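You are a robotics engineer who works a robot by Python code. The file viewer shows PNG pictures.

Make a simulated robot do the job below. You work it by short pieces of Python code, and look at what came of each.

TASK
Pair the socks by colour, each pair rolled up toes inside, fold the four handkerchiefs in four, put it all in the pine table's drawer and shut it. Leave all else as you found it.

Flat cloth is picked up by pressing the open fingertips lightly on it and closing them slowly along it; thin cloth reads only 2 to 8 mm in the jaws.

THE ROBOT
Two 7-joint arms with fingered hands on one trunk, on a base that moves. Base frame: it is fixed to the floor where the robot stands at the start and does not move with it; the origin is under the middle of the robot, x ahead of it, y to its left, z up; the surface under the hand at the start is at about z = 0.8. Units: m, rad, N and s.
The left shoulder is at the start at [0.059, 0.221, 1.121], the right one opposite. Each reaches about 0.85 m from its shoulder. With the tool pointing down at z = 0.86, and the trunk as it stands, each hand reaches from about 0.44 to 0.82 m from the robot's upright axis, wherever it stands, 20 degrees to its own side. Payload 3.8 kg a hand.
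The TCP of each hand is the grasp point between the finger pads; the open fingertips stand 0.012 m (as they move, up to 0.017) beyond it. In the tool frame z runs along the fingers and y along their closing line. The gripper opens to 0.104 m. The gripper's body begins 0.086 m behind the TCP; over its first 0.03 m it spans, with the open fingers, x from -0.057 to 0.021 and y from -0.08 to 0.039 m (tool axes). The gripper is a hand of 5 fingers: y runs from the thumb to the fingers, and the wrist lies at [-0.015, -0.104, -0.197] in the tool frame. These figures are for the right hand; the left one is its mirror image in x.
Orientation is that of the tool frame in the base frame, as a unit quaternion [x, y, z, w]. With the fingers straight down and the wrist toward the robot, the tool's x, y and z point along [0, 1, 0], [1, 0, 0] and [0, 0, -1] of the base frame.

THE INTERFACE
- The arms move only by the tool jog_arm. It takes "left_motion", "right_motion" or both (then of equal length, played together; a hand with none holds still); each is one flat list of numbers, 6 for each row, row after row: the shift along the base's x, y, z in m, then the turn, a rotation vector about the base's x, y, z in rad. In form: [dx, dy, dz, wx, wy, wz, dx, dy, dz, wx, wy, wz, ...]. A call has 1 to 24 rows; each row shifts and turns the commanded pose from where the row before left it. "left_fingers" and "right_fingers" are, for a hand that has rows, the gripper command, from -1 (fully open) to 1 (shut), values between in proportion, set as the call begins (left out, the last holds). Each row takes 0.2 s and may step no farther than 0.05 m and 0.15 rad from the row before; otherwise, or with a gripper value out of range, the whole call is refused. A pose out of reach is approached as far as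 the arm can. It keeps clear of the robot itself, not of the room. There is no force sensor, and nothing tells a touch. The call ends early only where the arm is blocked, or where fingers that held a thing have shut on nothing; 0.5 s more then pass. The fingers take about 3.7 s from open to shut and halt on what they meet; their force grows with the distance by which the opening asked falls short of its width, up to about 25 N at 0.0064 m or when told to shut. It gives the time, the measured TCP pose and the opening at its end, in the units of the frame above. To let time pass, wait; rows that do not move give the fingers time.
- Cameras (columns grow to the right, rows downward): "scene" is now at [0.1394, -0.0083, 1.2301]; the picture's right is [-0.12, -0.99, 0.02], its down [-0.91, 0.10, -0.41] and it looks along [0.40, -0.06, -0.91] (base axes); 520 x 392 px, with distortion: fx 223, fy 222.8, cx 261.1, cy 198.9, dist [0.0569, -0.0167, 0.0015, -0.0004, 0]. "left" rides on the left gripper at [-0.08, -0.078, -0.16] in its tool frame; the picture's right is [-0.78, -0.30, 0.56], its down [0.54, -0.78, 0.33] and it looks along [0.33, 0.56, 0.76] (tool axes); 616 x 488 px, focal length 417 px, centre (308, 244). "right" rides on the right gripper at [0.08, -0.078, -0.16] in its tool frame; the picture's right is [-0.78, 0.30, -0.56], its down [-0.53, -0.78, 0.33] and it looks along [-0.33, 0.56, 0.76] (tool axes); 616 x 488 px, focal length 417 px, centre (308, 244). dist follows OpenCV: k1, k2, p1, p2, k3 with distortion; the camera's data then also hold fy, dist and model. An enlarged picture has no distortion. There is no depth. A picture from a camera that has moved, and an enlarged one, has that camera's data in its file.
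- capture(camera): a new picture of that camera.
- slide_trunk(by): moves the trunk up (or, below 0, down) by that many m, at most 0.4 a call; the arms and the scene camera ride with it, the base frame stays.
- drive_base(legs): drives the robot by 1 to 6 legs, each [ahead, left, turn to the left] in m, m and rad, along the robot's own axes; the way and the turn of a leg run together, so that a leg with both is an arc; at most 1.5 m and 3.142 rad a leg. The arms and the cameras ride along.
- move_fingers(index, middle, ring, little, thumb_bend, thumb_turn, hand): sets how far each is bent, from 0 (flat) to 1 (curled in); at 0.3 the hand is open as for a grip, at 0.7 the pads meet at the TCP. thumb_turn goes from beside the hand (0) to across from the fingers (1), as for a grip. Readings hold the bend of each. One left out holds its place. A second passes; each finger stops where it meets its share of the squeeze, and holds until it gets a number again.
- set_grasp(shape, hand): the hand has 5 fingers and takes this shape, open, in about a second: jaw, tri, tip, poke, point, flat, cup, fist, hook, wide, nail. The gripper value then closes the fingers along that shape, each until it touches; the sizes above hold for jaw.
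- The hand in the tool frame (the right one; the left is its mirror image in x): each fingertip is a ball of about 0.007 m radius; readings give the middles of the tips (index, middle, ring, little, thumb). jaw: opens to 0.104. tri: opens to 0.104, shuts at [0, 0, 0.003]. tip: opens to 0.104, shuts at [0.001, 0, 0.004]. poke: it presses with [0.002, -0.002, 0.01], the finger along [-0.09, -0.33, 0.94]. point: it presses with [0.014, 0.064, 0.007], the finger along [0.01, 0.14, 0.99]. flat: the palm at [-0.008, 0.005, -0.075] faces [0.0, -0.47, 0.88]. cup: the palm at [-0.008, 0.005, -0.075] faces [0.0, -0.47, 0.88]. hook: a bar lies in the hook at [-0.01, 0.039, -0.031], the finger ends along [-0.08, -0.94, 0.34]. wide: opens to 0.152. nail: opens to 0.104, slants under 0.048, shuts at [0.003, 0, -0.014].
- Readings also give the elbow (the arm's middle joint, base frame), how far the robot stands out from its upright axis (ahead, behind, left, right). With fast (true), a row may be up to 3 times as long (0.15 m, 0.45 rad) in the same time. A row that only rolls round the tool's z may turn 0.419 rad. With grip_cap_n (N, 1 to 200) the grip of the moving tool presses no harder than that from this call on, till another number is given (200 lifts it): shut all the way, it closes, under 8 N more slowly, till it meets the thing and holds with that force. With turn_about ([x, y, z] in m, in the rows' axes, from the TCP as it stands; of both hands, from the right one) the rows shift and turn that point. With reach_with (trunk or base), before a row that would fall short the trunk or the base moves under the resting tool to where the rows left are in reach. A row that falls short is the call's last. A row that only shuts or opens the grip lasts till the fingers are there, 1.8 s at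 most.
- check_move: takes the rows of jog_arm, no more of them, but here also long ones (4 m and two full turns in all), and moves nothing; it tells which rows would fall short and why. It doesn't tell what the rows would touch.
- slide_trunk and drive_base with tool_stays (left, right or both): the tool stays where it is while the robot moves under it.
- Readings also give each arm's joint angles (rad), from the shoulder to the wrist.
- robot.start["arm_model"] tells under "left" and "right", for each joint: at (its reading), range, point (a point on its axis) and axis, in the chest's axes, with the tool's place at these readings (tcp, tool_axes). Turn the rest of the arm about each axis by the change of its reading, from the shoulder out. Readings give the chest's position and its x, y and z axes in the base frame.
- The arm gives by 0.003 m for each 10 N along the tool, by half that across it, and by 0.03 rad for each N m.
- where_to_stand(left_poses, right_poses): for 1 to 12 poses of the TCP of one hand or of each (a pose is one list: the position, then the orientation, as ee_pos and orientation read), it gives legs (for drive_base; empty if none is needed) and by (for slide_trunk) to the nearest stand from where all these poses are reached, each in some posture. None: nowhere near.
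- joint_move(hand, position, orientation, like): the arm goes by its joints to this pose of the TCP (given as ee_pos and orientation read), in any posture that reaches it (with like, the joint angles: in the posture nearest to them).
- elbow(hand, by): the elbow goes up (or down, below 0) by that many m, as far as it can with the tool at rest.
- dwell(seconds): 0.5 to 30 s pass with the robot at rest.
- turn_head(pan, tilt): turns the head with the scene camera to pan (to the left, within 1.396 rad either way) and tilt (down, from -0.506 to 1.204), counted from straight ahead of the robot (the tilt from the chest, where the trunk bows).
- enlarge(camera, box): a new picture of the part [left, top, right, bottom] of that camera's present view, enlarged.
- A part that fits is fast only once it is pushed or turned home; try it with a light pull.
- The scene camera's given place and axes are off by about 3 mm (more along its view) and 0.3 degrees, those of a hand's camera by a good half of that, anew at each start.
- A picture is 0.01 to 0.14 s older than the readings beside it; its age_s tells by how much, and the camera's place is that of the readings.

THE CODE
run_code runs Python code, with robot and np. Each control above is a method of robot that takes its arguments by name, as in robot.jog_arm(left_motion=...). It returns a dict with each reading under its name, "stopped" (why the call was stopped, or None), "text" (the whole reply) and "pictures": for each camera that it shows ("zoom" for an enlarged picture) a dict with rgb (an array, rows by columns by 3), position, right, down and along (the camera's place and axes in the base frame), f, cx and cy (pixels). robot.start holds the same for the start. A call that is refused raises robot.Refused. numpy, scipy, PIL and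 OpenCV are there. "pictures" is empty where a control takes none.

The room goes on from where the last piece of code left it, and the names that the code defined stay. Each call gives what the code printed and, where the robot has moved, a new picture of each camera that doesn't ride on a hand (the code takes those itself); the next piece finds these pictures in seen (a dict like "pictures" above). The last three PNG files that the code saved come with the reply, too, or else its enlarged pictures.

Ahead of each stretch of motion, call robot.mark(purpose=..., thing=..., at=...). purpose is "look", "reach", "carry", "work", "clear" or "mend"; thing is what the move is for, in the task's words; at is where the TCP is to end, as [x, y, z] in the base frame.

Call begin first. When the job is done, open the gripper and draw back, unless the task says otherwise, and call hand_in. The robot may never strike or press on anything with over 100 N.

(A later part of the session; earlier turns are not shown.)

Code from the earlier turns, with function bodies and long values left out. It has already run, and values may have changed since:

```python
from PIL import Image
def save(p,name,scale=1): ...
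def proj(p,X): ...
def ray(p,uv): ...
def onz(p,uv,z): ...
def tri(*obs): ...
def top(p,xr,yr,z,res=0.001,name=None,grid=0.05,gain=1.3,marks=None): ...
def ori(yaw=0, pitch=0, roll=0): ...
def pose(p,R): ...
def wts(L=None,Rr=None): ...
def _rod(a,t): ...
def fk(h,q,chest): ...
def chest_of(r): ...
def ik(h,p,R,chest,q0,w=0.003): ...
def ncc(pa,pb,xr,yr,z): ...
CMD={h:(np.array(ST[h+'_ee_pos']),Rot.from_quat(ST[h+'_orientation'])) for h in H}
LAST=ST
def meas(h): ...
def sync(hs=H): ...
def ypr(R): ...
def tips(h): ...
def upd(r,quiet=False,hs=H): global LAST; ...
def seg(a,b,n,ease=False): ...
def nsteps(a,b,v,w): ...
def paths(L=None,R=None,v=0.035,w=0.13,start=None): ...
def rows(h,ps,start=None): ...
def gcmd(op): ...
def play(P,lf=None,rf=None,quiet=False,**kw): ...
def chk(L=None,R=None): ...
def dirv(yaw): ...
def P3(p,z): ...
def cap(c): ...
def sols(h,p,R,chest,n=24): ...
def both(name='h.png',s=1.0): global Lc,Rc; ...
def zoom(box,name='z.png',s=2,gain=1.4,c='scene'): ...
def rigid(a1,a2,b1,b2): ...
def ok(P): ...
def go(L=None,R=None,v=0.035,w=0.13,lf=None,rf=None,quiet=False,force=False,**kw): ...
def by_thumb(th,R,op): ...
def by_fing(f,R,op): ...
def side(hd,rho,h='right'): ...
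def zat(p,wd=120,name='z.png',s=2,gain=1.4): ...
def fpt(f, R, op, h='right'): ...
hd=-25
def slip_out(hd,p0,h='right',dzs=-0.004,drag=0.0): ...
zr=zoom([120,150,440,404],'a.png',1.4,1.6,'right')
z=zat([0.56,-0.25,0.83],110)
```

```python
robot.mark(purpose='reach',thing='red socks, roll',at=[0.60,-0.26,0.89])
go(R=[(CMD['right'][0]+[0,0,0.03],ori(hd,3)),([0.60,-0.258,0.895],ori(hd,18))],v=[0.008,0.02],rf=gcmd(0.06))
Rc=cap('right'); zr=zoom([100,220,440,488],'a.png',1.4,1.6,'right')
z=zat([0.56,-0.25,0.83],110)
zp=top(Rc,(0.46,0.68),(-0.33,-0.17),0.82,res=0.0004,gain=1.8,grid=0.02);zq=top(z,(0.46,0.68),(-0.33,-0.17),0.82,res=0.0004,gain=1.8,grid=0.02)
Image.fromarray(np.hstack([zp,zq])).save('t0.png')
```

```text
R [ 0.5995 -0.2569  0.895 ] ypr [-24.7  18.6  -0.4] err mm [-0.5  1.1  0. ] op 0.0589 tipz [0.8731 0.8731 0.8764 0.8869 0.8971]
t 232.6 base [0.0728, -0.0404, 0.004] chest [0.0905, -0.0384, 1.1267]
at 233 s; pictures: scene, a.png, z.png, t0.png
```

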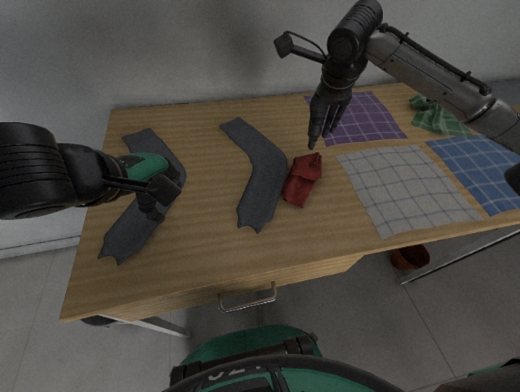

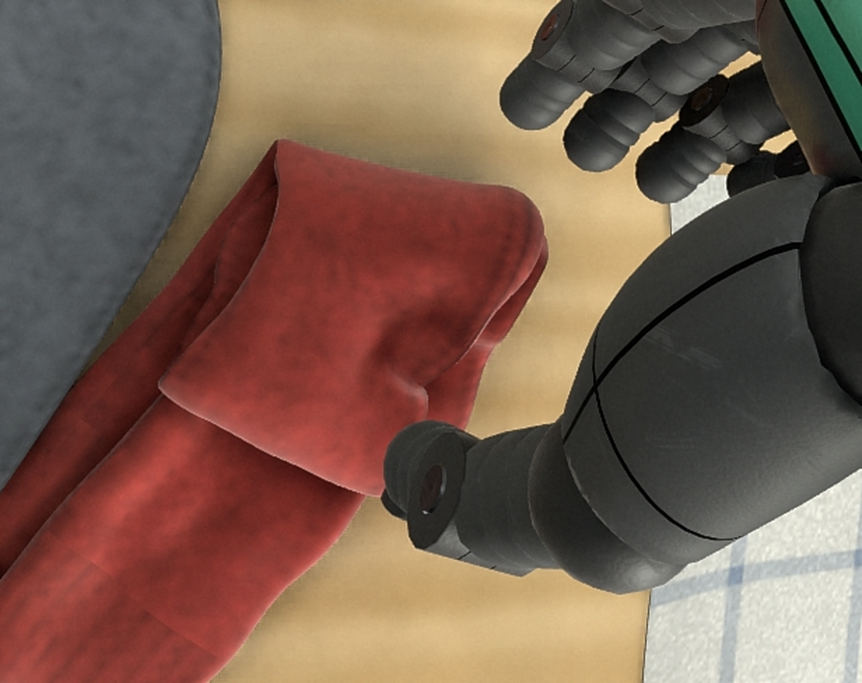

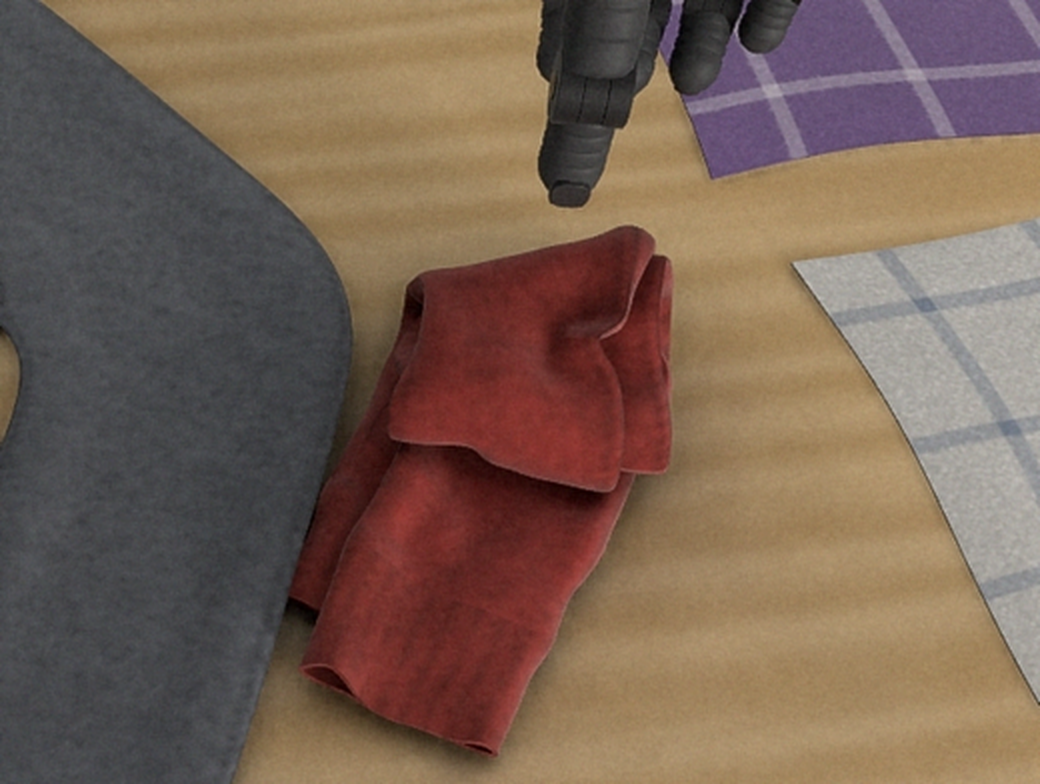

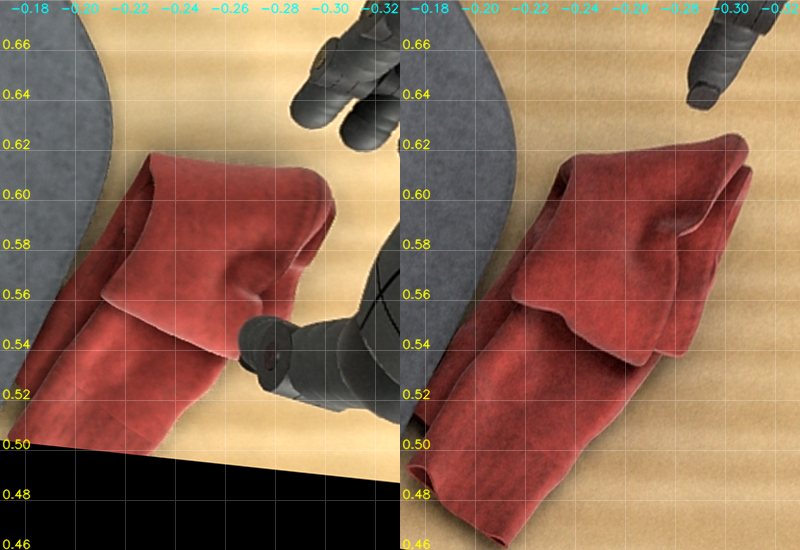

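```python
hd=-18; Rg=ori(hd,25); op=0.054
f0=np.array([0.63,-0.27,0.8125])
robot.mark(purpose='reach',thing='red socks, roll',at=fpt(f0,Rg,op).tolist())
go(R=[(fpt(f0+[0.004,0,0.04],Rg,op),Rg),(fpt(f0,Rg,op),Rg)],v=[0.02,0.009],rf=gcmd(op),quiet=True)
fe=f0-0.03*dirv(hd)+[0,0,0.001]
b=(fpt(fe,Rg,0.0),Rg)
play({'right':seg(CMD['right'],b,9)+[b]*3},rf=1)
print(tips('right'))
z=zat([0.56,-0.25,0.83],110,'b.png',1.5)
robot.mark(purpose='work',thing='red socks, roll',at=[0.51,-0.222,0.838])
go(R=[([0.594,-0.256,0.842],ori(-20,3)),([0.575,-0.249,0.858],ori(-23,-22)),([0.55,-0.239,0.86],ori(-26,-38))],v=0.008,w=0.1)
zr=zoom([120,200,440,454],'a.png',1.4,1.6,'right')
z=zat([0.53,-0.24,0.83],110)
```

```text
R [ 0.5974 -0.256   0.8208] ypr [-17.9  25.   -0.1] err mm [-0.4  0.9  0.7] op 0.0 tipz [0.8066 0.8074 0.8129 0.8243 0.8156]
t 237.3 base [0.0727, -0.0404, 0.004] chest [0.0899, -0.0384, 1.1267]
[[ 0.6028 -0.2506  0.8136]
 [ 0.5939 -0.27    0.8144]
 [ 0.5894 -0.2817  0.8199]
 [ 0.5904 -0.2981  0.8313]
 [ 0.5844 -0.2522  0.8226]]
R [ 0.5492 -0.2375  0.8607] ypr [-26.1 -37.7  -0.1] err mm [-0.8  1.5  0.7] op 0.0 tipz [0.8531 0.8535 0.8535 0.8641 0.8431]
t 240.4 base [0.0727, -0.0404, 0.004] chest [0.09, -0.0386, 1.1274]
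at 240 s; pictures: scene, b.png, a.png, z.png
```

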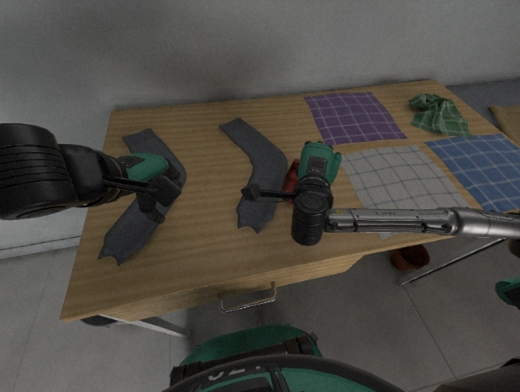

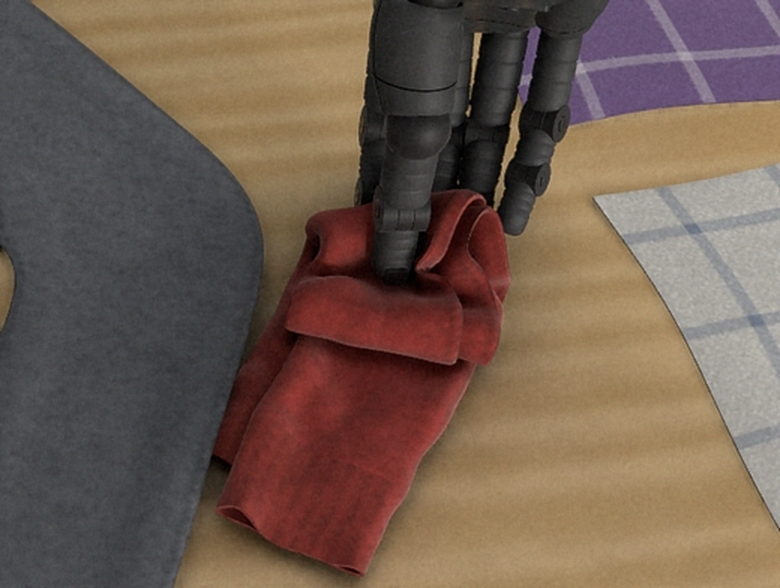

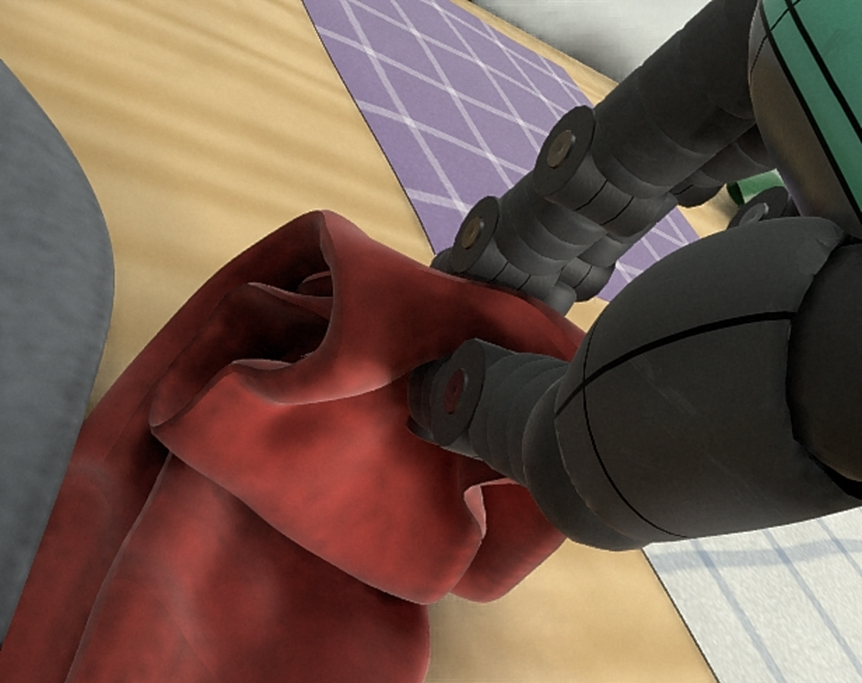

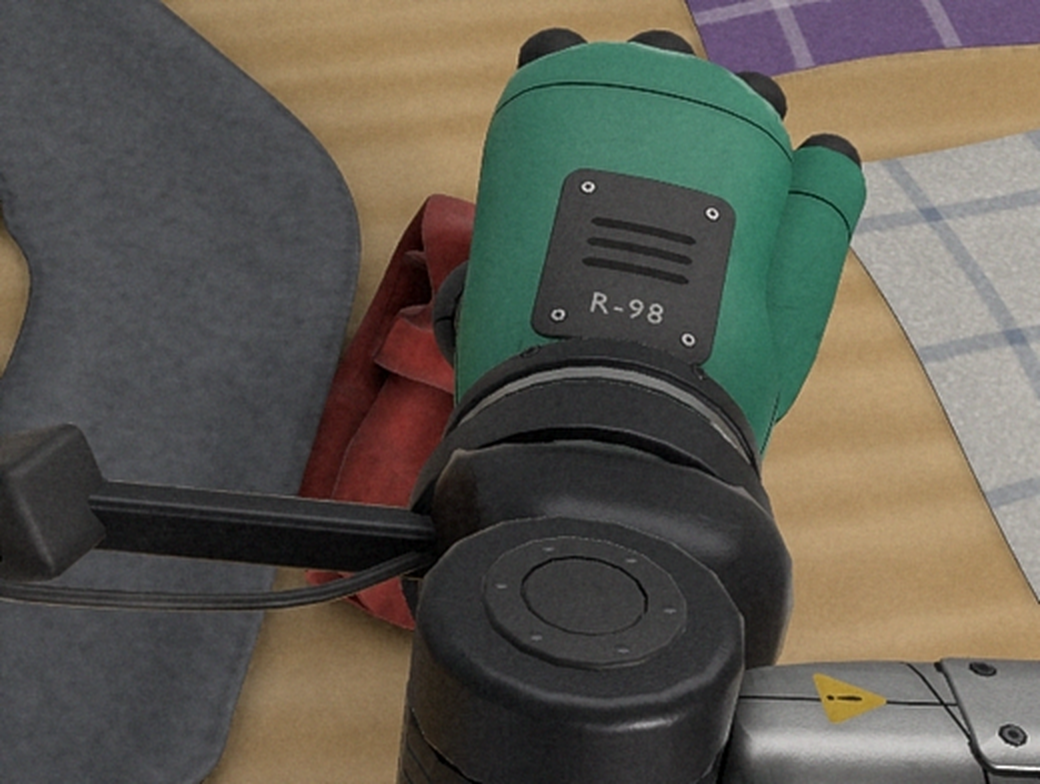

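```python
hd=-27
go(R=[([0.523,-0.229,0.854],ori(hd,-42)),([0.498,-0.217,0.837],ori(hd,-43))],v=0.007,w=0.1)
zr=zoom([120,170,440,424],'b.png',1.2,1.6,'right')
robot.mark(purpose='clear',thing='red socks',at=[0.53,-0.24,0.9])
slip_out(hd,-43,dzs=-0.002)
go(R=[(CMD['right'][0]+[0.005,0,0.03],ori(hd,3)),([0.53,-0.24,0.90],ori(-15,12))],v=[0.008,0.02],rf=gcmd(0.05))
Rc=cap('right'); zr=zoom([100,220,440,488],'a.png',1.4,1.6,'right')
z=zat([0.51,-0.22,0.83],100)
```

```text
R [ 0.4974 -0.2158  0.8373] ypr [-27.  -42.9  -0.1] err mm [-0.6  1.2  0.3] op 0.0 tipz [0.8305 0.8308 0.8302 0.8401 0.8191]
t 242.8 base [0.0727, -0.0404, 0.004] chest [0.09, -0.0386, 1.1264]
R [ 0.4802 -0.2043  0.8369] ypr [-26.8  -6.   -0.3] err mm [-1.2  1.3  0.1] op 0.0415 tipz [0.8286 0.8289 0.8323 0.8449 0.8239]
t 244.8 base [0.0727, -0.0404, 0.004] chest [0.0899, -0.0386, 1.1267]
R [ 0.5301 -0.2389  0.8998] ypr [-14.7  12.3  -0.1] err mm [ 0.1  1.1 -0.2] op 0.0502 tipz [0.8816 0.882  0.8857 0.8972 0.8955]
t 246.9 base [0.0727, -0.0404, 0.004] chest [0.0899, -0.0388, 1.1277]
at 247 s; pictures: scene, b.png, a.png, z.png
```

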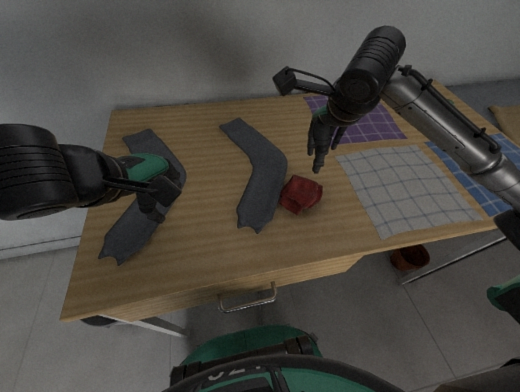

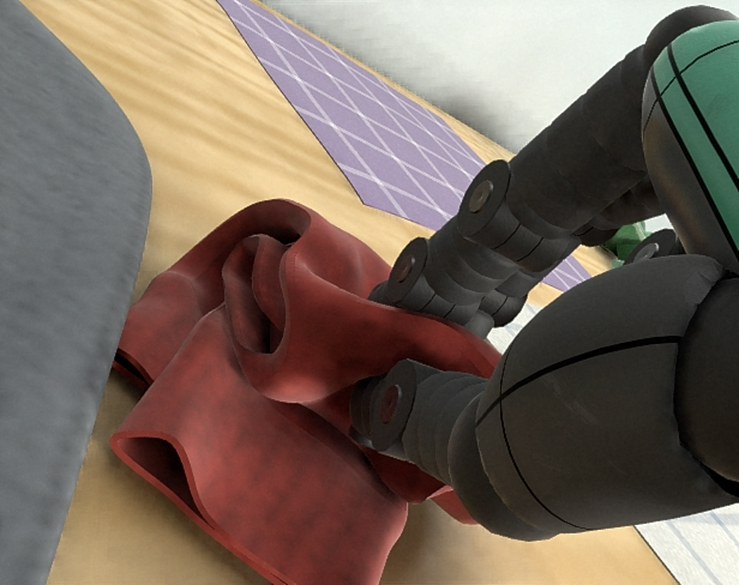

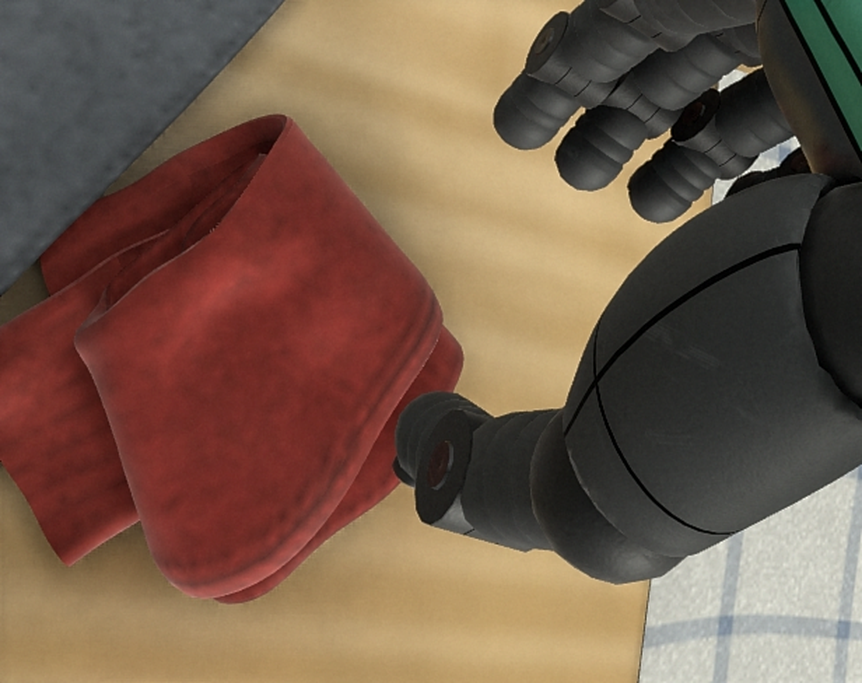

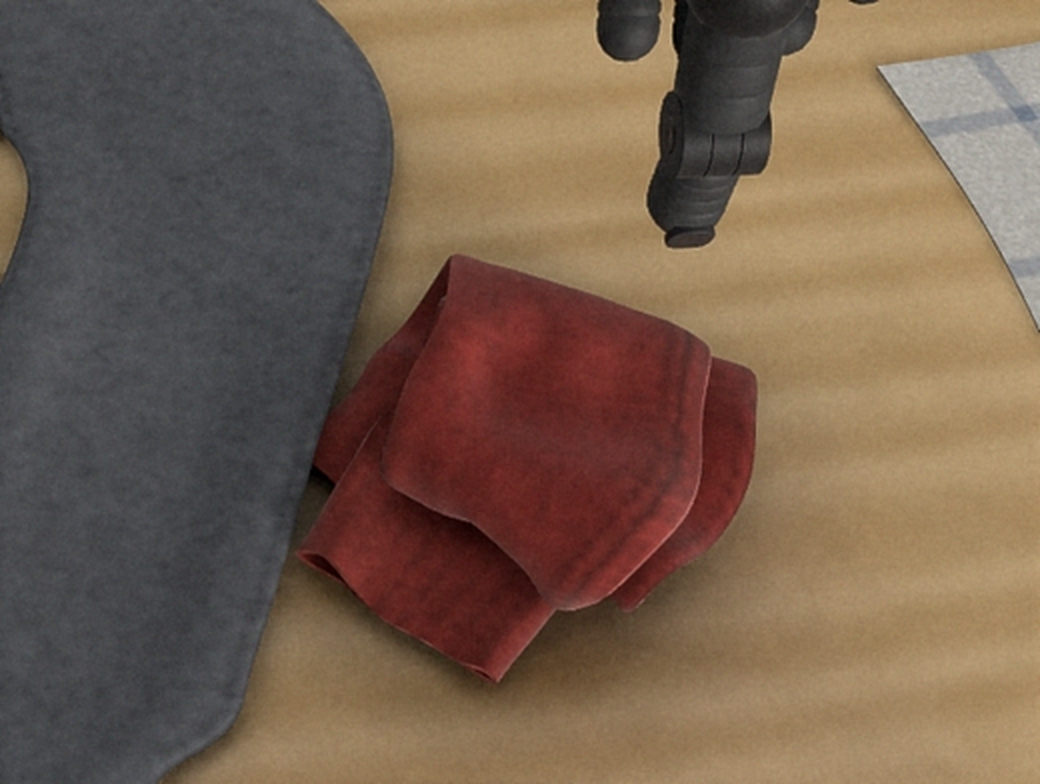

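```python
upd(robot.turn_head(pan=0.0,tilt=0.75),True)
c=np.array([0.757,0.152,0]); Rg=ori(25,0); op=0.046
robot.mark(purpose='reach',thing='grey sock',at=P3(c,0.815).tolist())
go(L=[([0.66,0.14,0.885],ori(15,0)),(P3(c,0.845),Rg)],R=[([0.56,-0.36,0.92],ori(0,5)),([0.58,-0.46,0.92],ori(10,0))],v=[0.04,0.025],lf=gcmd(op))
Lc=cap('left'); Sc=cap('scene')
a=top(Lc,(0.66,0.86),(0.05,0.25),0.806,res=0.0004,gain=1.8,grid=0.02,marks=tips('left'))
b=top(Sc,(0.40,0.86),(-0.30,0.25),0.806,res=0.0008,gain=1.6,grid=0.05)
Image.fromarray(a).save('a.png');Image.fromarray(b).save('b.png')
```

```text
L [0.7559 0.1517 0.8458] ypr [25.   0.2  0. ] err mm [-1.1 -0.3  0.8] op 0.0449 tipz [0.8345 0.834  0.8382 0.8503 0.8358]
R [ 0.5786 -0.4587  0.9206] ypr [10.2  0.1 -0.2] err mm [-1.4  1.3  0.6] op 0.0502 tipz [0.909  0.9095 0.9133 0.9258 0.9094]
t 250.8 base [0.0727, -0.0404, 0.004] chest [0.0897, -0.0382, 1.1271]
at 251 s; pictures: scene, a.png, b.png
```

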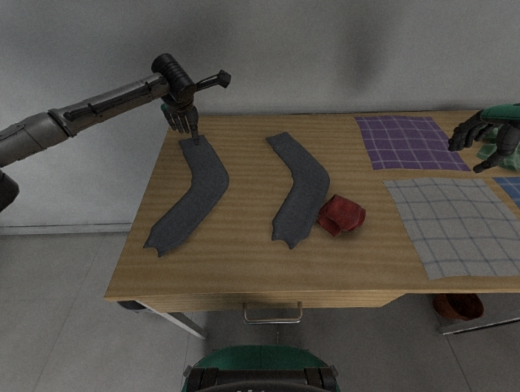

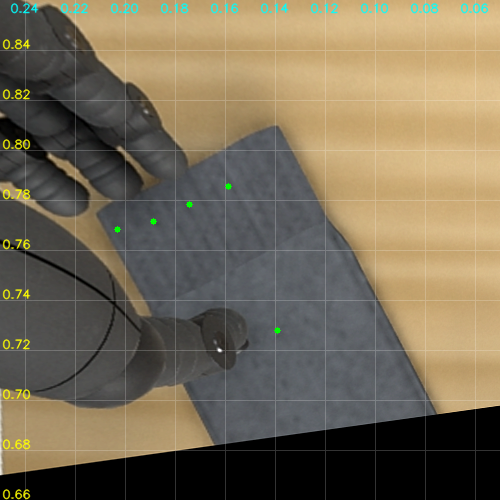

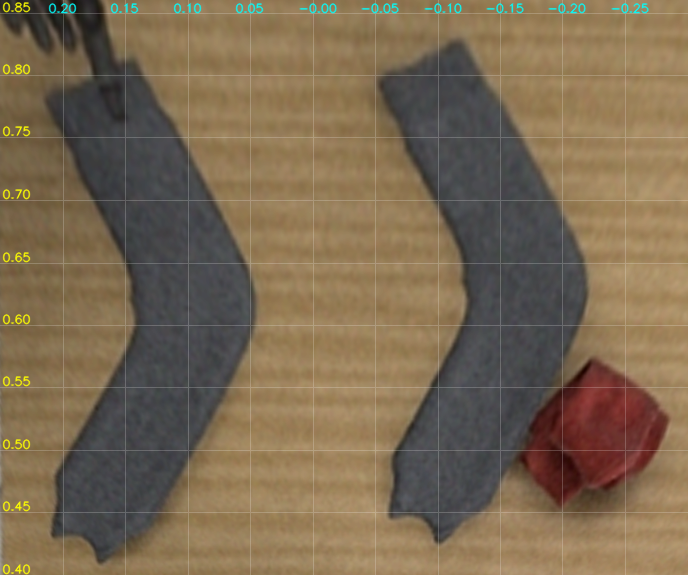

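```python
def touch(h,tip_z,R=None,xy=None,want=1.5,v=0.007,maxd=0.006):
    # lower so the lowest fingertip is commanded to tip_z, then go on in small steps until the arm gives a little
    p,R0=CMD[h]; R=R or R0
    ft=np.array(LAST[h+'_fingertips']); low=(R.apply(ft)[:,2]).min()-0.007
    q=np.array([*(p[:2] if xy is None else xy[:2]),tip_z-low])
    play(paths(**{h[0].upper():[(q,R)]},v=v),quiet=True)
    d=0
    while True:
        e=(meas(h)[0]-CMD[h][0])[2]*1000
        if e>=want-0.4 or d>=maxd: break
        s=0.002; d+=s
        play({h:[(CMD[h][0]-[0,0,s],R)]},quiet=True)
    print(h,'give',round(e,1),'tipz',np.round(tips(h)[:,2]-0.007,4))
    return e
touch('left',0.8025,ori(25,-1),xy=c+[-0.002,-0.002,0])
```

```text
left give 1.7 tipz [0.8027 0.8022 0.8064 0.8186 0.8028]
at 253 s; pictures: scene
```

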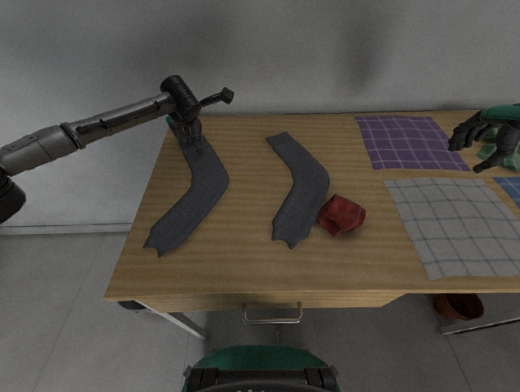

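```python
b=(CMD['left'][0]-0.012*dirv(25),ori(25,0))
play({'left':seg(CMD['left'],b,8)+[b]*3},lf=1)
zl=zoom([200,200,460,406],'b.png',1.2,1.6,'left')
robot.mark(purpose='carry',thing='grey sock',at=[0.50,-0.13,1.17])
go(L=[([0.735,0.14,0.84],ori(25,0)),([0.65,0.11,0.98],ori(20,0)),([0.58,0.10,1.10],ori(15,-5)),([0.55,0.07,1.18],ori(15,-8)),([0.52,-0.13,1.18],ori(15,-8))],v=[0.008,0.025,0.025,0.02,0.02])
print(LAST['left_joint angles'])
Lc=cap('left'); save(Lc,'l.png',1.3)
z=zat([0.52,-0.1,0.95],300)
```

```text
L [0.7437 0.1445 0.8139] ypr [25.1  0.1 -0.1] err mm [-0.4 -0.4  2.2] op 0.0 tipz [0.801  0.8032 0.8073 0.8188 0.8041]
t 255.2 base [0.0727, -0.0404, 0.004] chest [0.0898, -0.0389, 1.1267]
L [ 0.5192 -0.1303  1.1804] ypr [14.9 -7.9  0. ] err mm [-0.8 -0.3  0.4] op 0.0 tipz [1.169  1.1702 1.1738 1.1855 1.1694]
t 262.9 base [0.0727, -0.0404, 0.004] chest [0.0894, -0.0383, 1.1279]
[2.477, 0.073, -1.56, 1.548, 1.522, -1.759, 1.66]
at 263 s; pictures: scene, b.png, l.png, z.png
```

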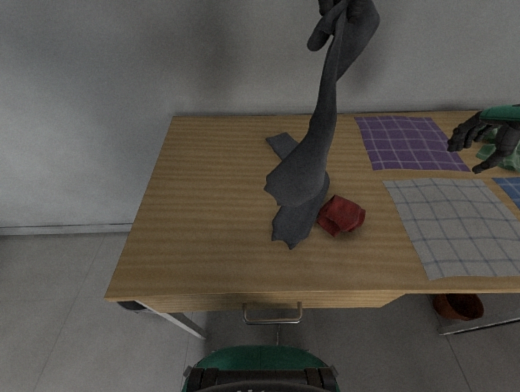

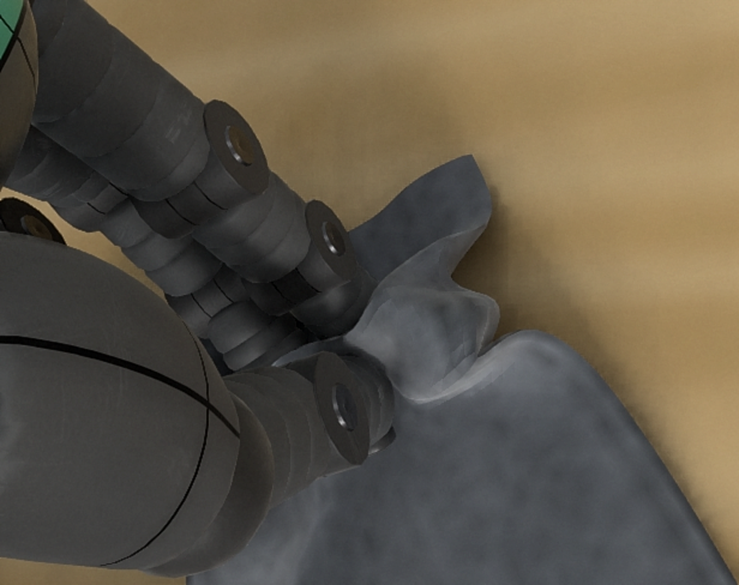

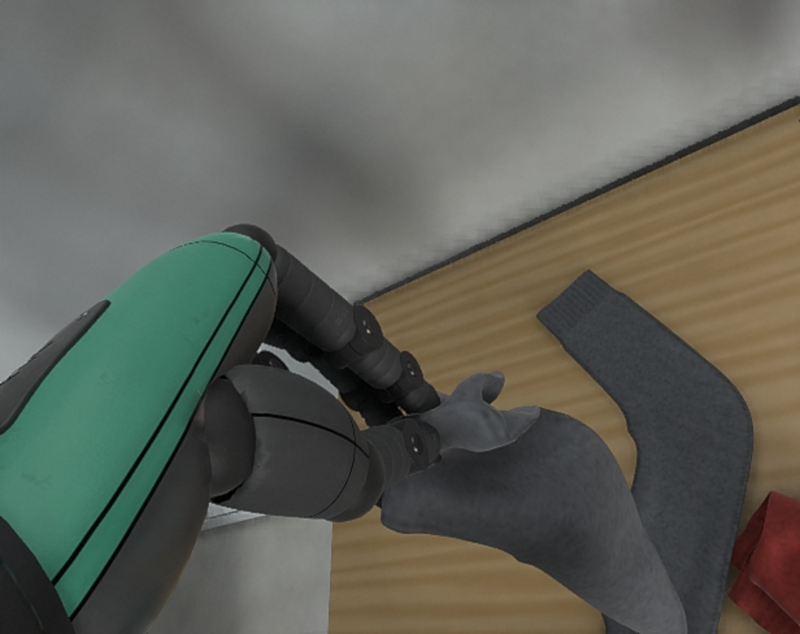

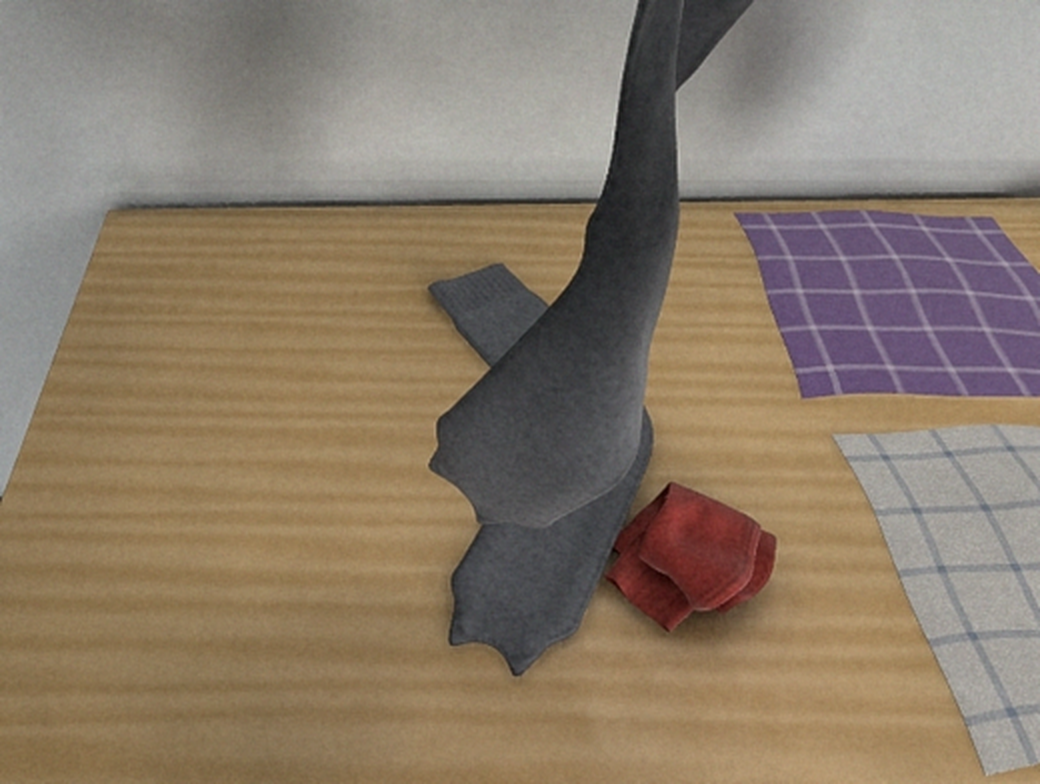

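```python
z=zat([0.50,-0.1,0.95],240)
Lc=cap('left'); save(Lc,'l.png',1.3)
print(z['position'],z['f'])
```

```text
[ 0.2247 -0.0388  1.2464] 487.0
at 268 s; pictures: z.png, l.png
```

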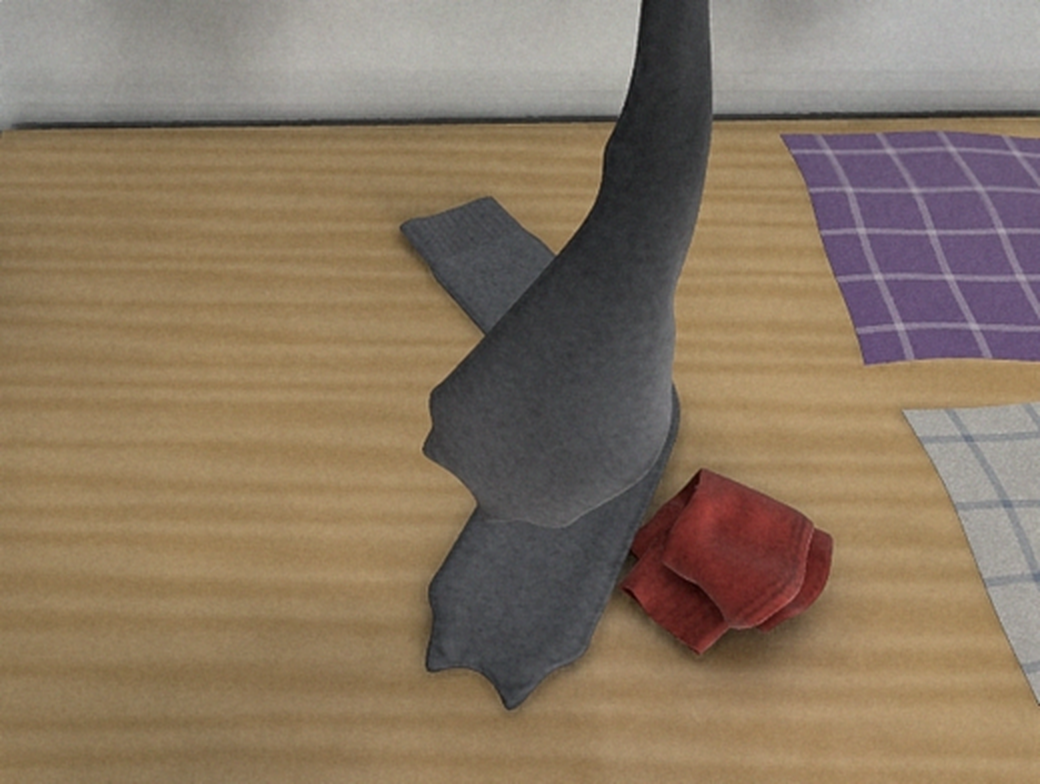

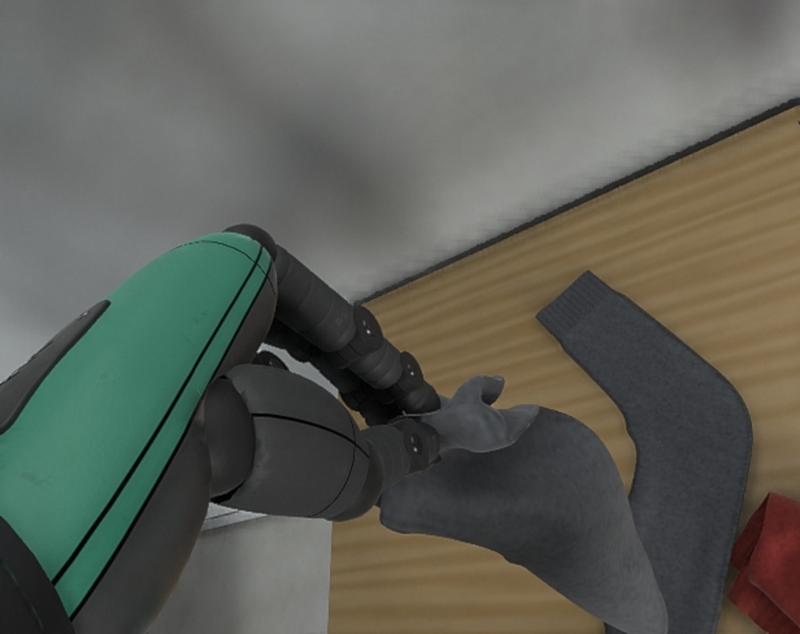

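```python
print(tri((Lc,np.array([520,562])/1.3),(z,np.array([606,150])/2)))
for d in (0.35,0.4,0.45,0.5):
    print(d,[z['position']+ray(z,np.array(u)/2)*d for u in ((424,452),(482,522))])
z2=zoom([200,0,440,181],'a.png',2,1.8)
```

```text
(array([ 0.4888, -0.1115,  1.0678]), [0.0034538292037313944, 0.003453829203731223])
0.35 [array([ 0.4461, -0.0545,  0.9758]), array([ 0.4252, -0.0751,  0.9619])]
0.4 [array([ 0.4778, -0.0568,  0.9372]), array([ 0.4539, -0.0803,  0.9212])]
0.45 [array([ 0.5094, -0.059 ,  0.8985]), array([ 0.4825, -0.0855,  0.8806])]
0.5 [array([ 0.541 , -0.0613,  0.8598]), array([ 0.5112, -0.0907,  0.8399])]
at 271 s; pictures: a.png
```

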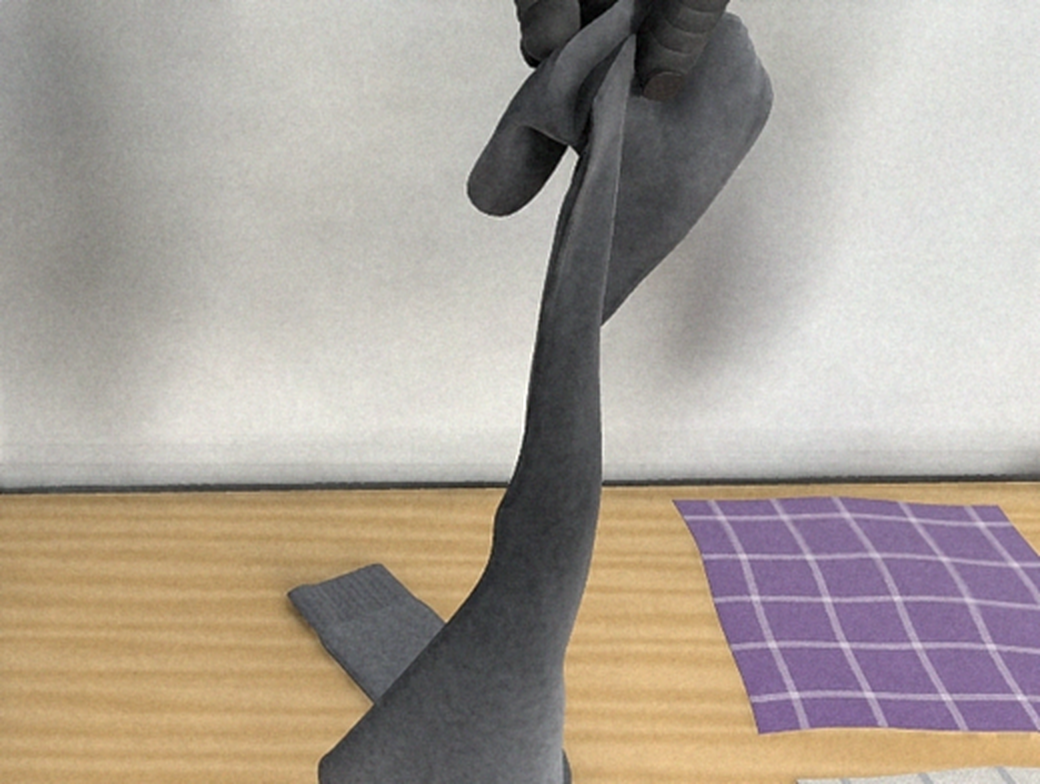

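```python
go(L=[([0.455,-0.135,1.135],ori(12,-3))],v=0.01)
z=zat([0.47,-0.1,0.88],200)
Lc=cap('left'); save(Lc,'l.png',1.2)
```

```text
L [ 0.4543 -0.1358  1.1355] ypr [12.  -3.   0.3] err mm [-0.7 -0.8  0.5] op 0.0 tipz [1.1236 1.1249 1.129  1.1407 1.1257]
t 273.5 base [0.0727, -0.0404, 0.004] chest [0.0904, -0.0389, 1.1259]
at 274 s; pictures: scene, z.png, l.png
```

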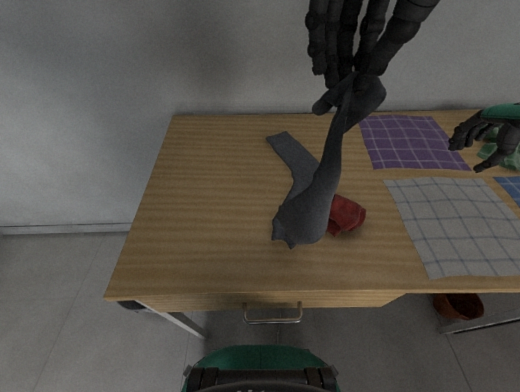

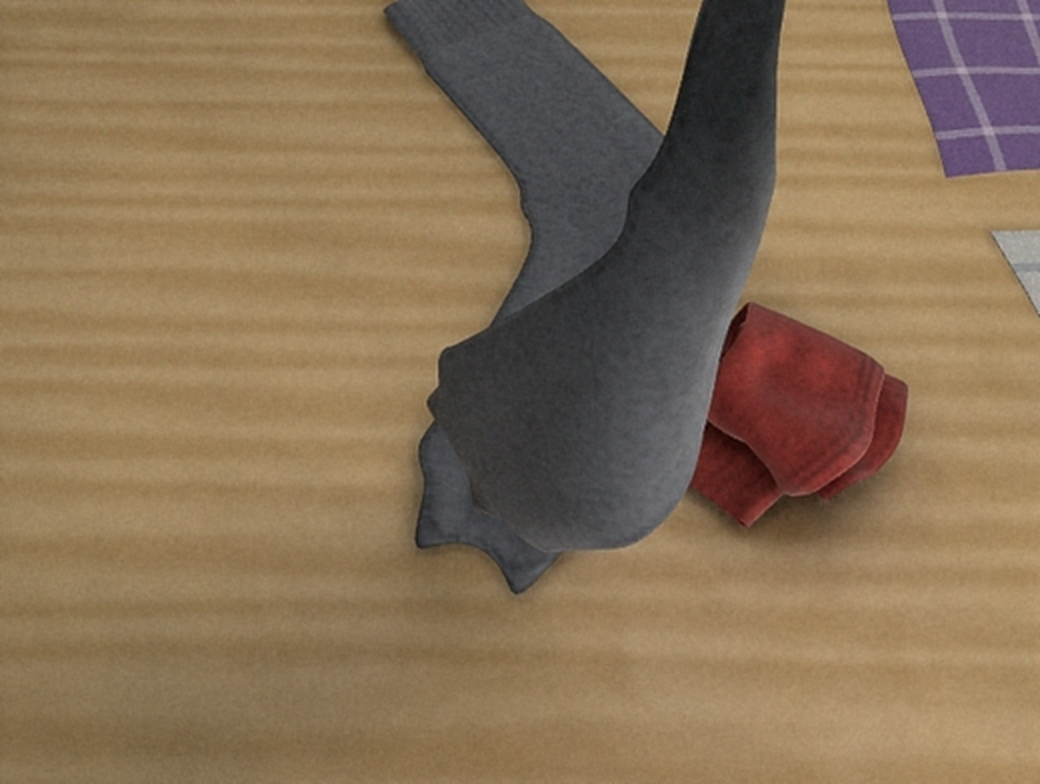

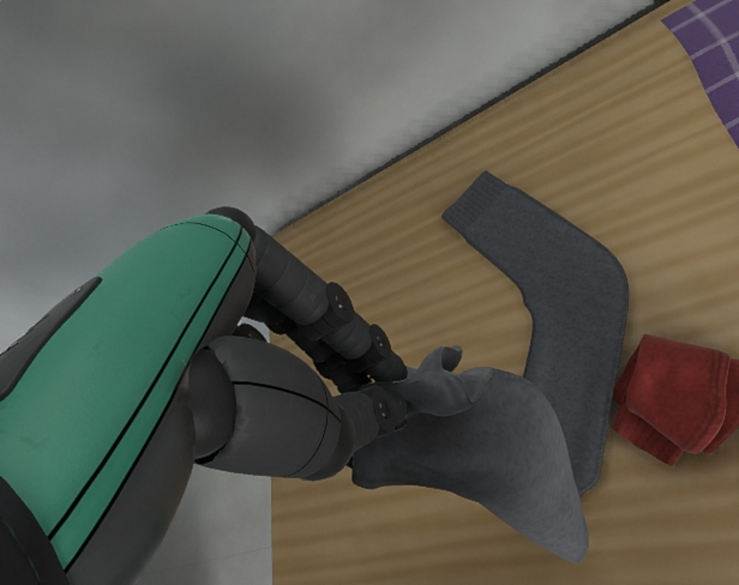

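```python
print('bulge',tri((Lc,np.array([585,560])/1.2),(z,np.array([660,535])/2)))
print('kink',tri((Lc,np.array([447,492])/1.2),(z,np.array([632,195])/2)))
for zz in (0.82,0.84,0.86,0.88,0.9): print(zz,onz(z,np.array([428,403])/2,zz),onz(z,np.array([474,505])/2,zz), proj(Lc,onz(z,np.array([428,403])/2,zz))*1.2)
zl=zoom([280,250,560,472],'a.png',1.5,2.0,'left')
z2=zat([0.46,-0.1,0.86],110,gain=2.2)
```

```text
bulge (array([ 0.3925, -0.1345,  0.9127]), [0.0033294704676364176, 0.0033294704676366358])
kink (array([ 0.4281, -0.1063,  1.0317]), [0.00016137320935176233, 0.0001613732093518406])
0.82 [ 0.506  -0.0681  0.82  ] [ 0.4563 -0.085   0.82  ] [499.2299 430.535 ]
0.84 [ 0.4928 -0.0667  0.84  ] [ 0.4454 -0.0828  0.84  ] [492.7821 441.5858]
0.86 [ 0.4796 -0.0653  0.86  ] [ 0.4345 -0.0807  0.86  ] [485.7249 453.681 ]
0.88 [ 0.4664 -0.0639  0.88  ] [ 0.4237 -0.0785  0.88  ] [477.9679 466.9757]
0.9 [ 0.4532 -0.0625  0.9   ] [ 0.4128 -0.0763  0.9   ] [469.4013 481.6579]
at 278 s; pictures: a.png, z.png
```

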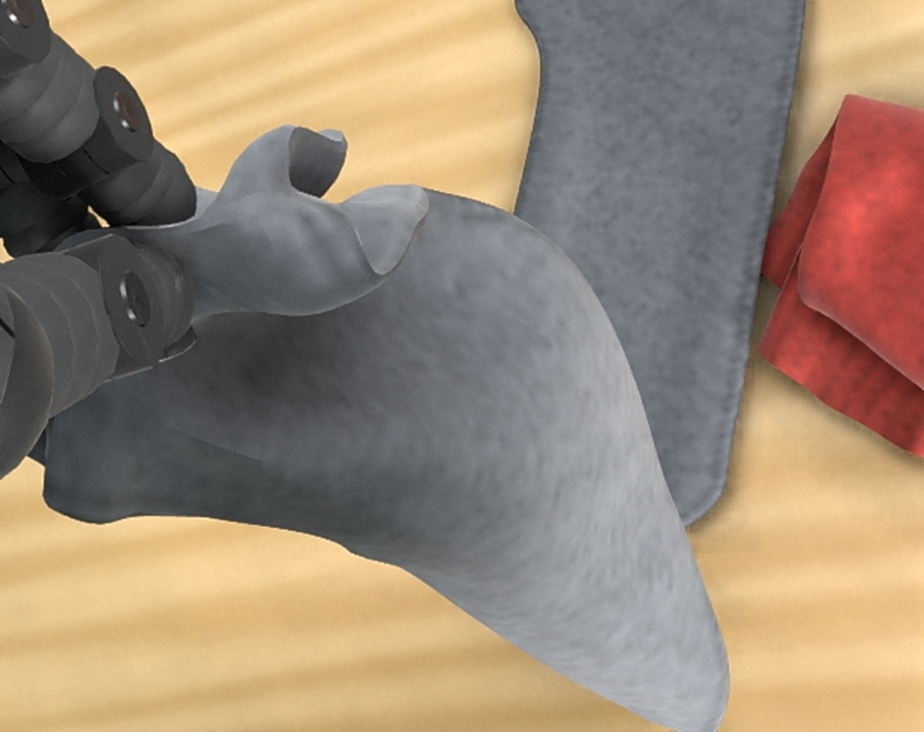

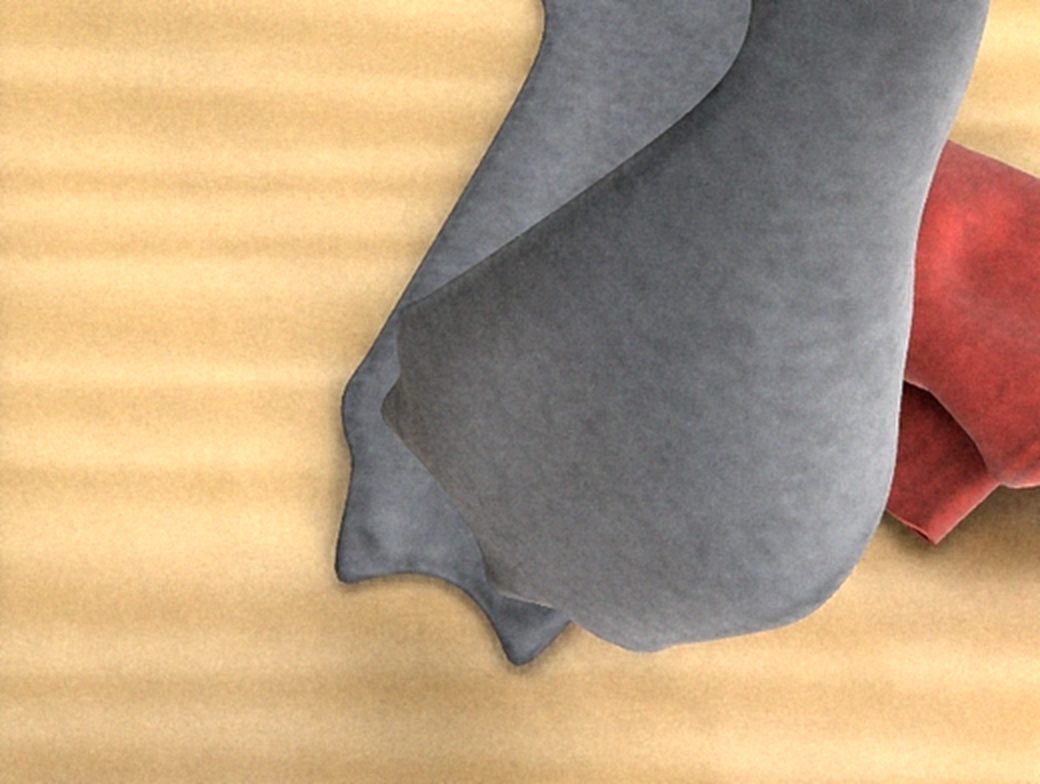

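```python
go(L=[([0.42,-0.135,1.10],ori(12,6)),([0.425,-0.137,1.075],ori(12,6))],v=0.008)
z=zat([0.45,-0.1,0.86],150,gain=2)
Lc=cap('left'); save(Lc,'l.png',1.2)
```

```text
L [ 0.4254 -0.1376  1.0756] ypr [12.2  5.7 -0.2] err mm [ 0.4 -0.6  0.6] op 0.0 tipz [1.0631 1.0642 1.0689 1.0801 1.067 ]
t 280.4 base [0.0727, -0.0404, 0.004] chest [0.09, -0.0387, 1.1274]
at 281 s; pictures: scene, z.png, l.png
```

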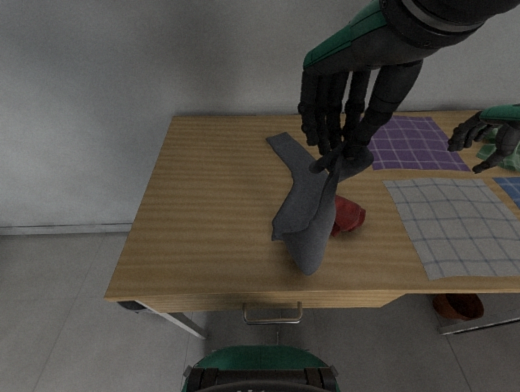

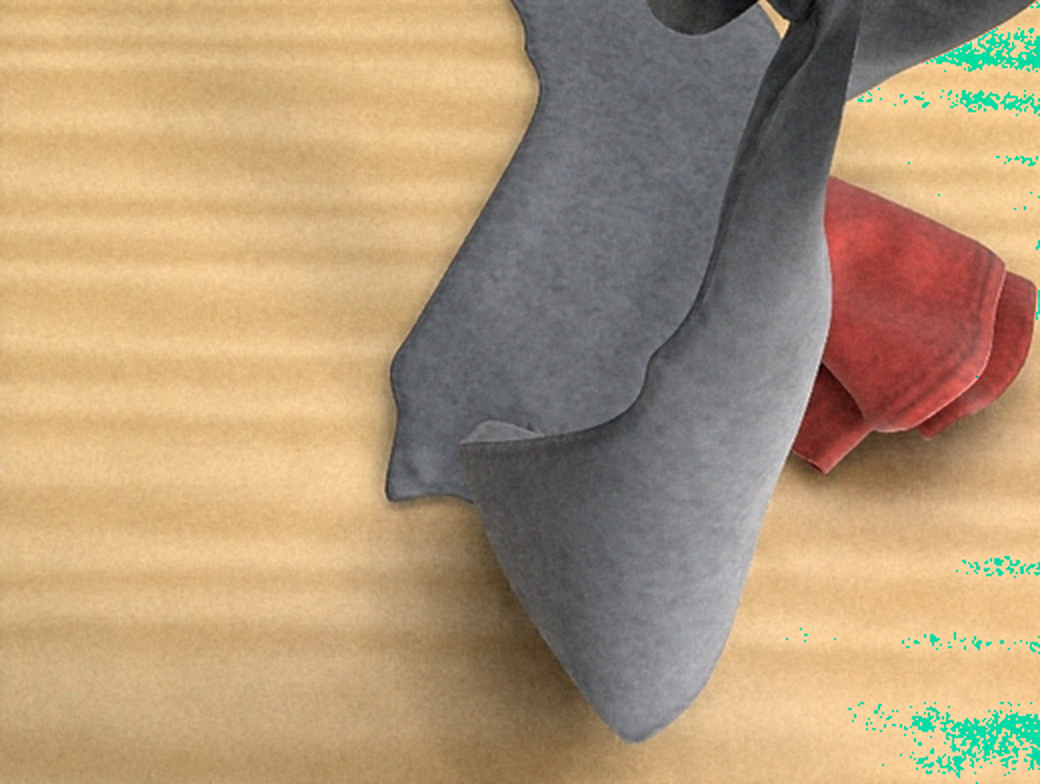

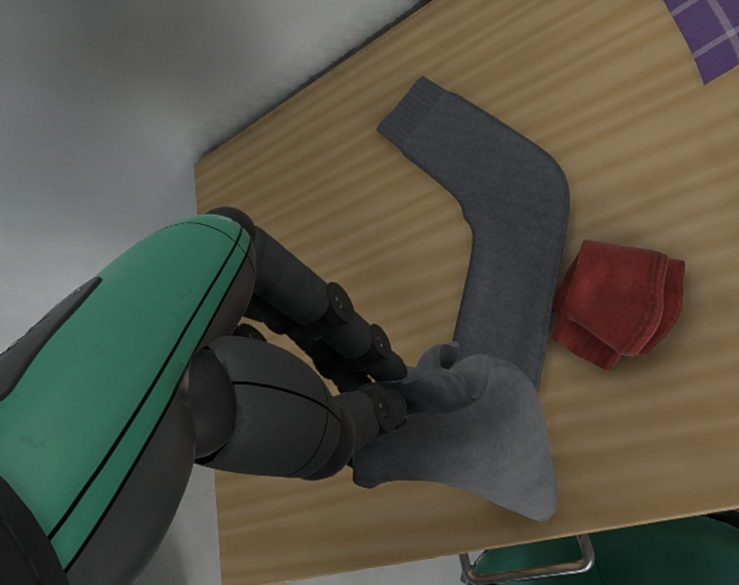

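```python
def zoom(box,name='z.png',s=2,gain=1.4,c='scene'):
    z=robot.enlarge(camera=c,box=[int(x) for x in box])['pictures']['zoom']
    im=Image.fromarray(np.clip(z['rgb'].astype(float)*gain,0,255).astype('uint8')); im.resize((int(im.width*s),int(im.height*s)),Image.LANCZOS).save(name); return z
go(L=[([0.405,-0.133,1.10],ori(12,10)),([0.41,-0.135,1.09],ori(12,10)),([0.49,-0.15,1.092],ori(12,3))],v=0.01)
z=zat([0.47,-0.1,0.86],150,gain=1.8)
Lc=cap('left'); save(Lc,'l.png',1.2)
```

```text
L [ 0.4903 -0.1507  1.0927] ypr [12.   3.   0.2] err mm [ 0.3 -0.7  0.7] op 0.0 tipz [1.0803 1.0816 1.0862 1.0976 1.0837]
t 284.5 base [0.0728, -0.0404, 0.004] chest [0.09, -0.0386, 1.1275]
at 285 s; pictures: scene, z.png, l.png
```

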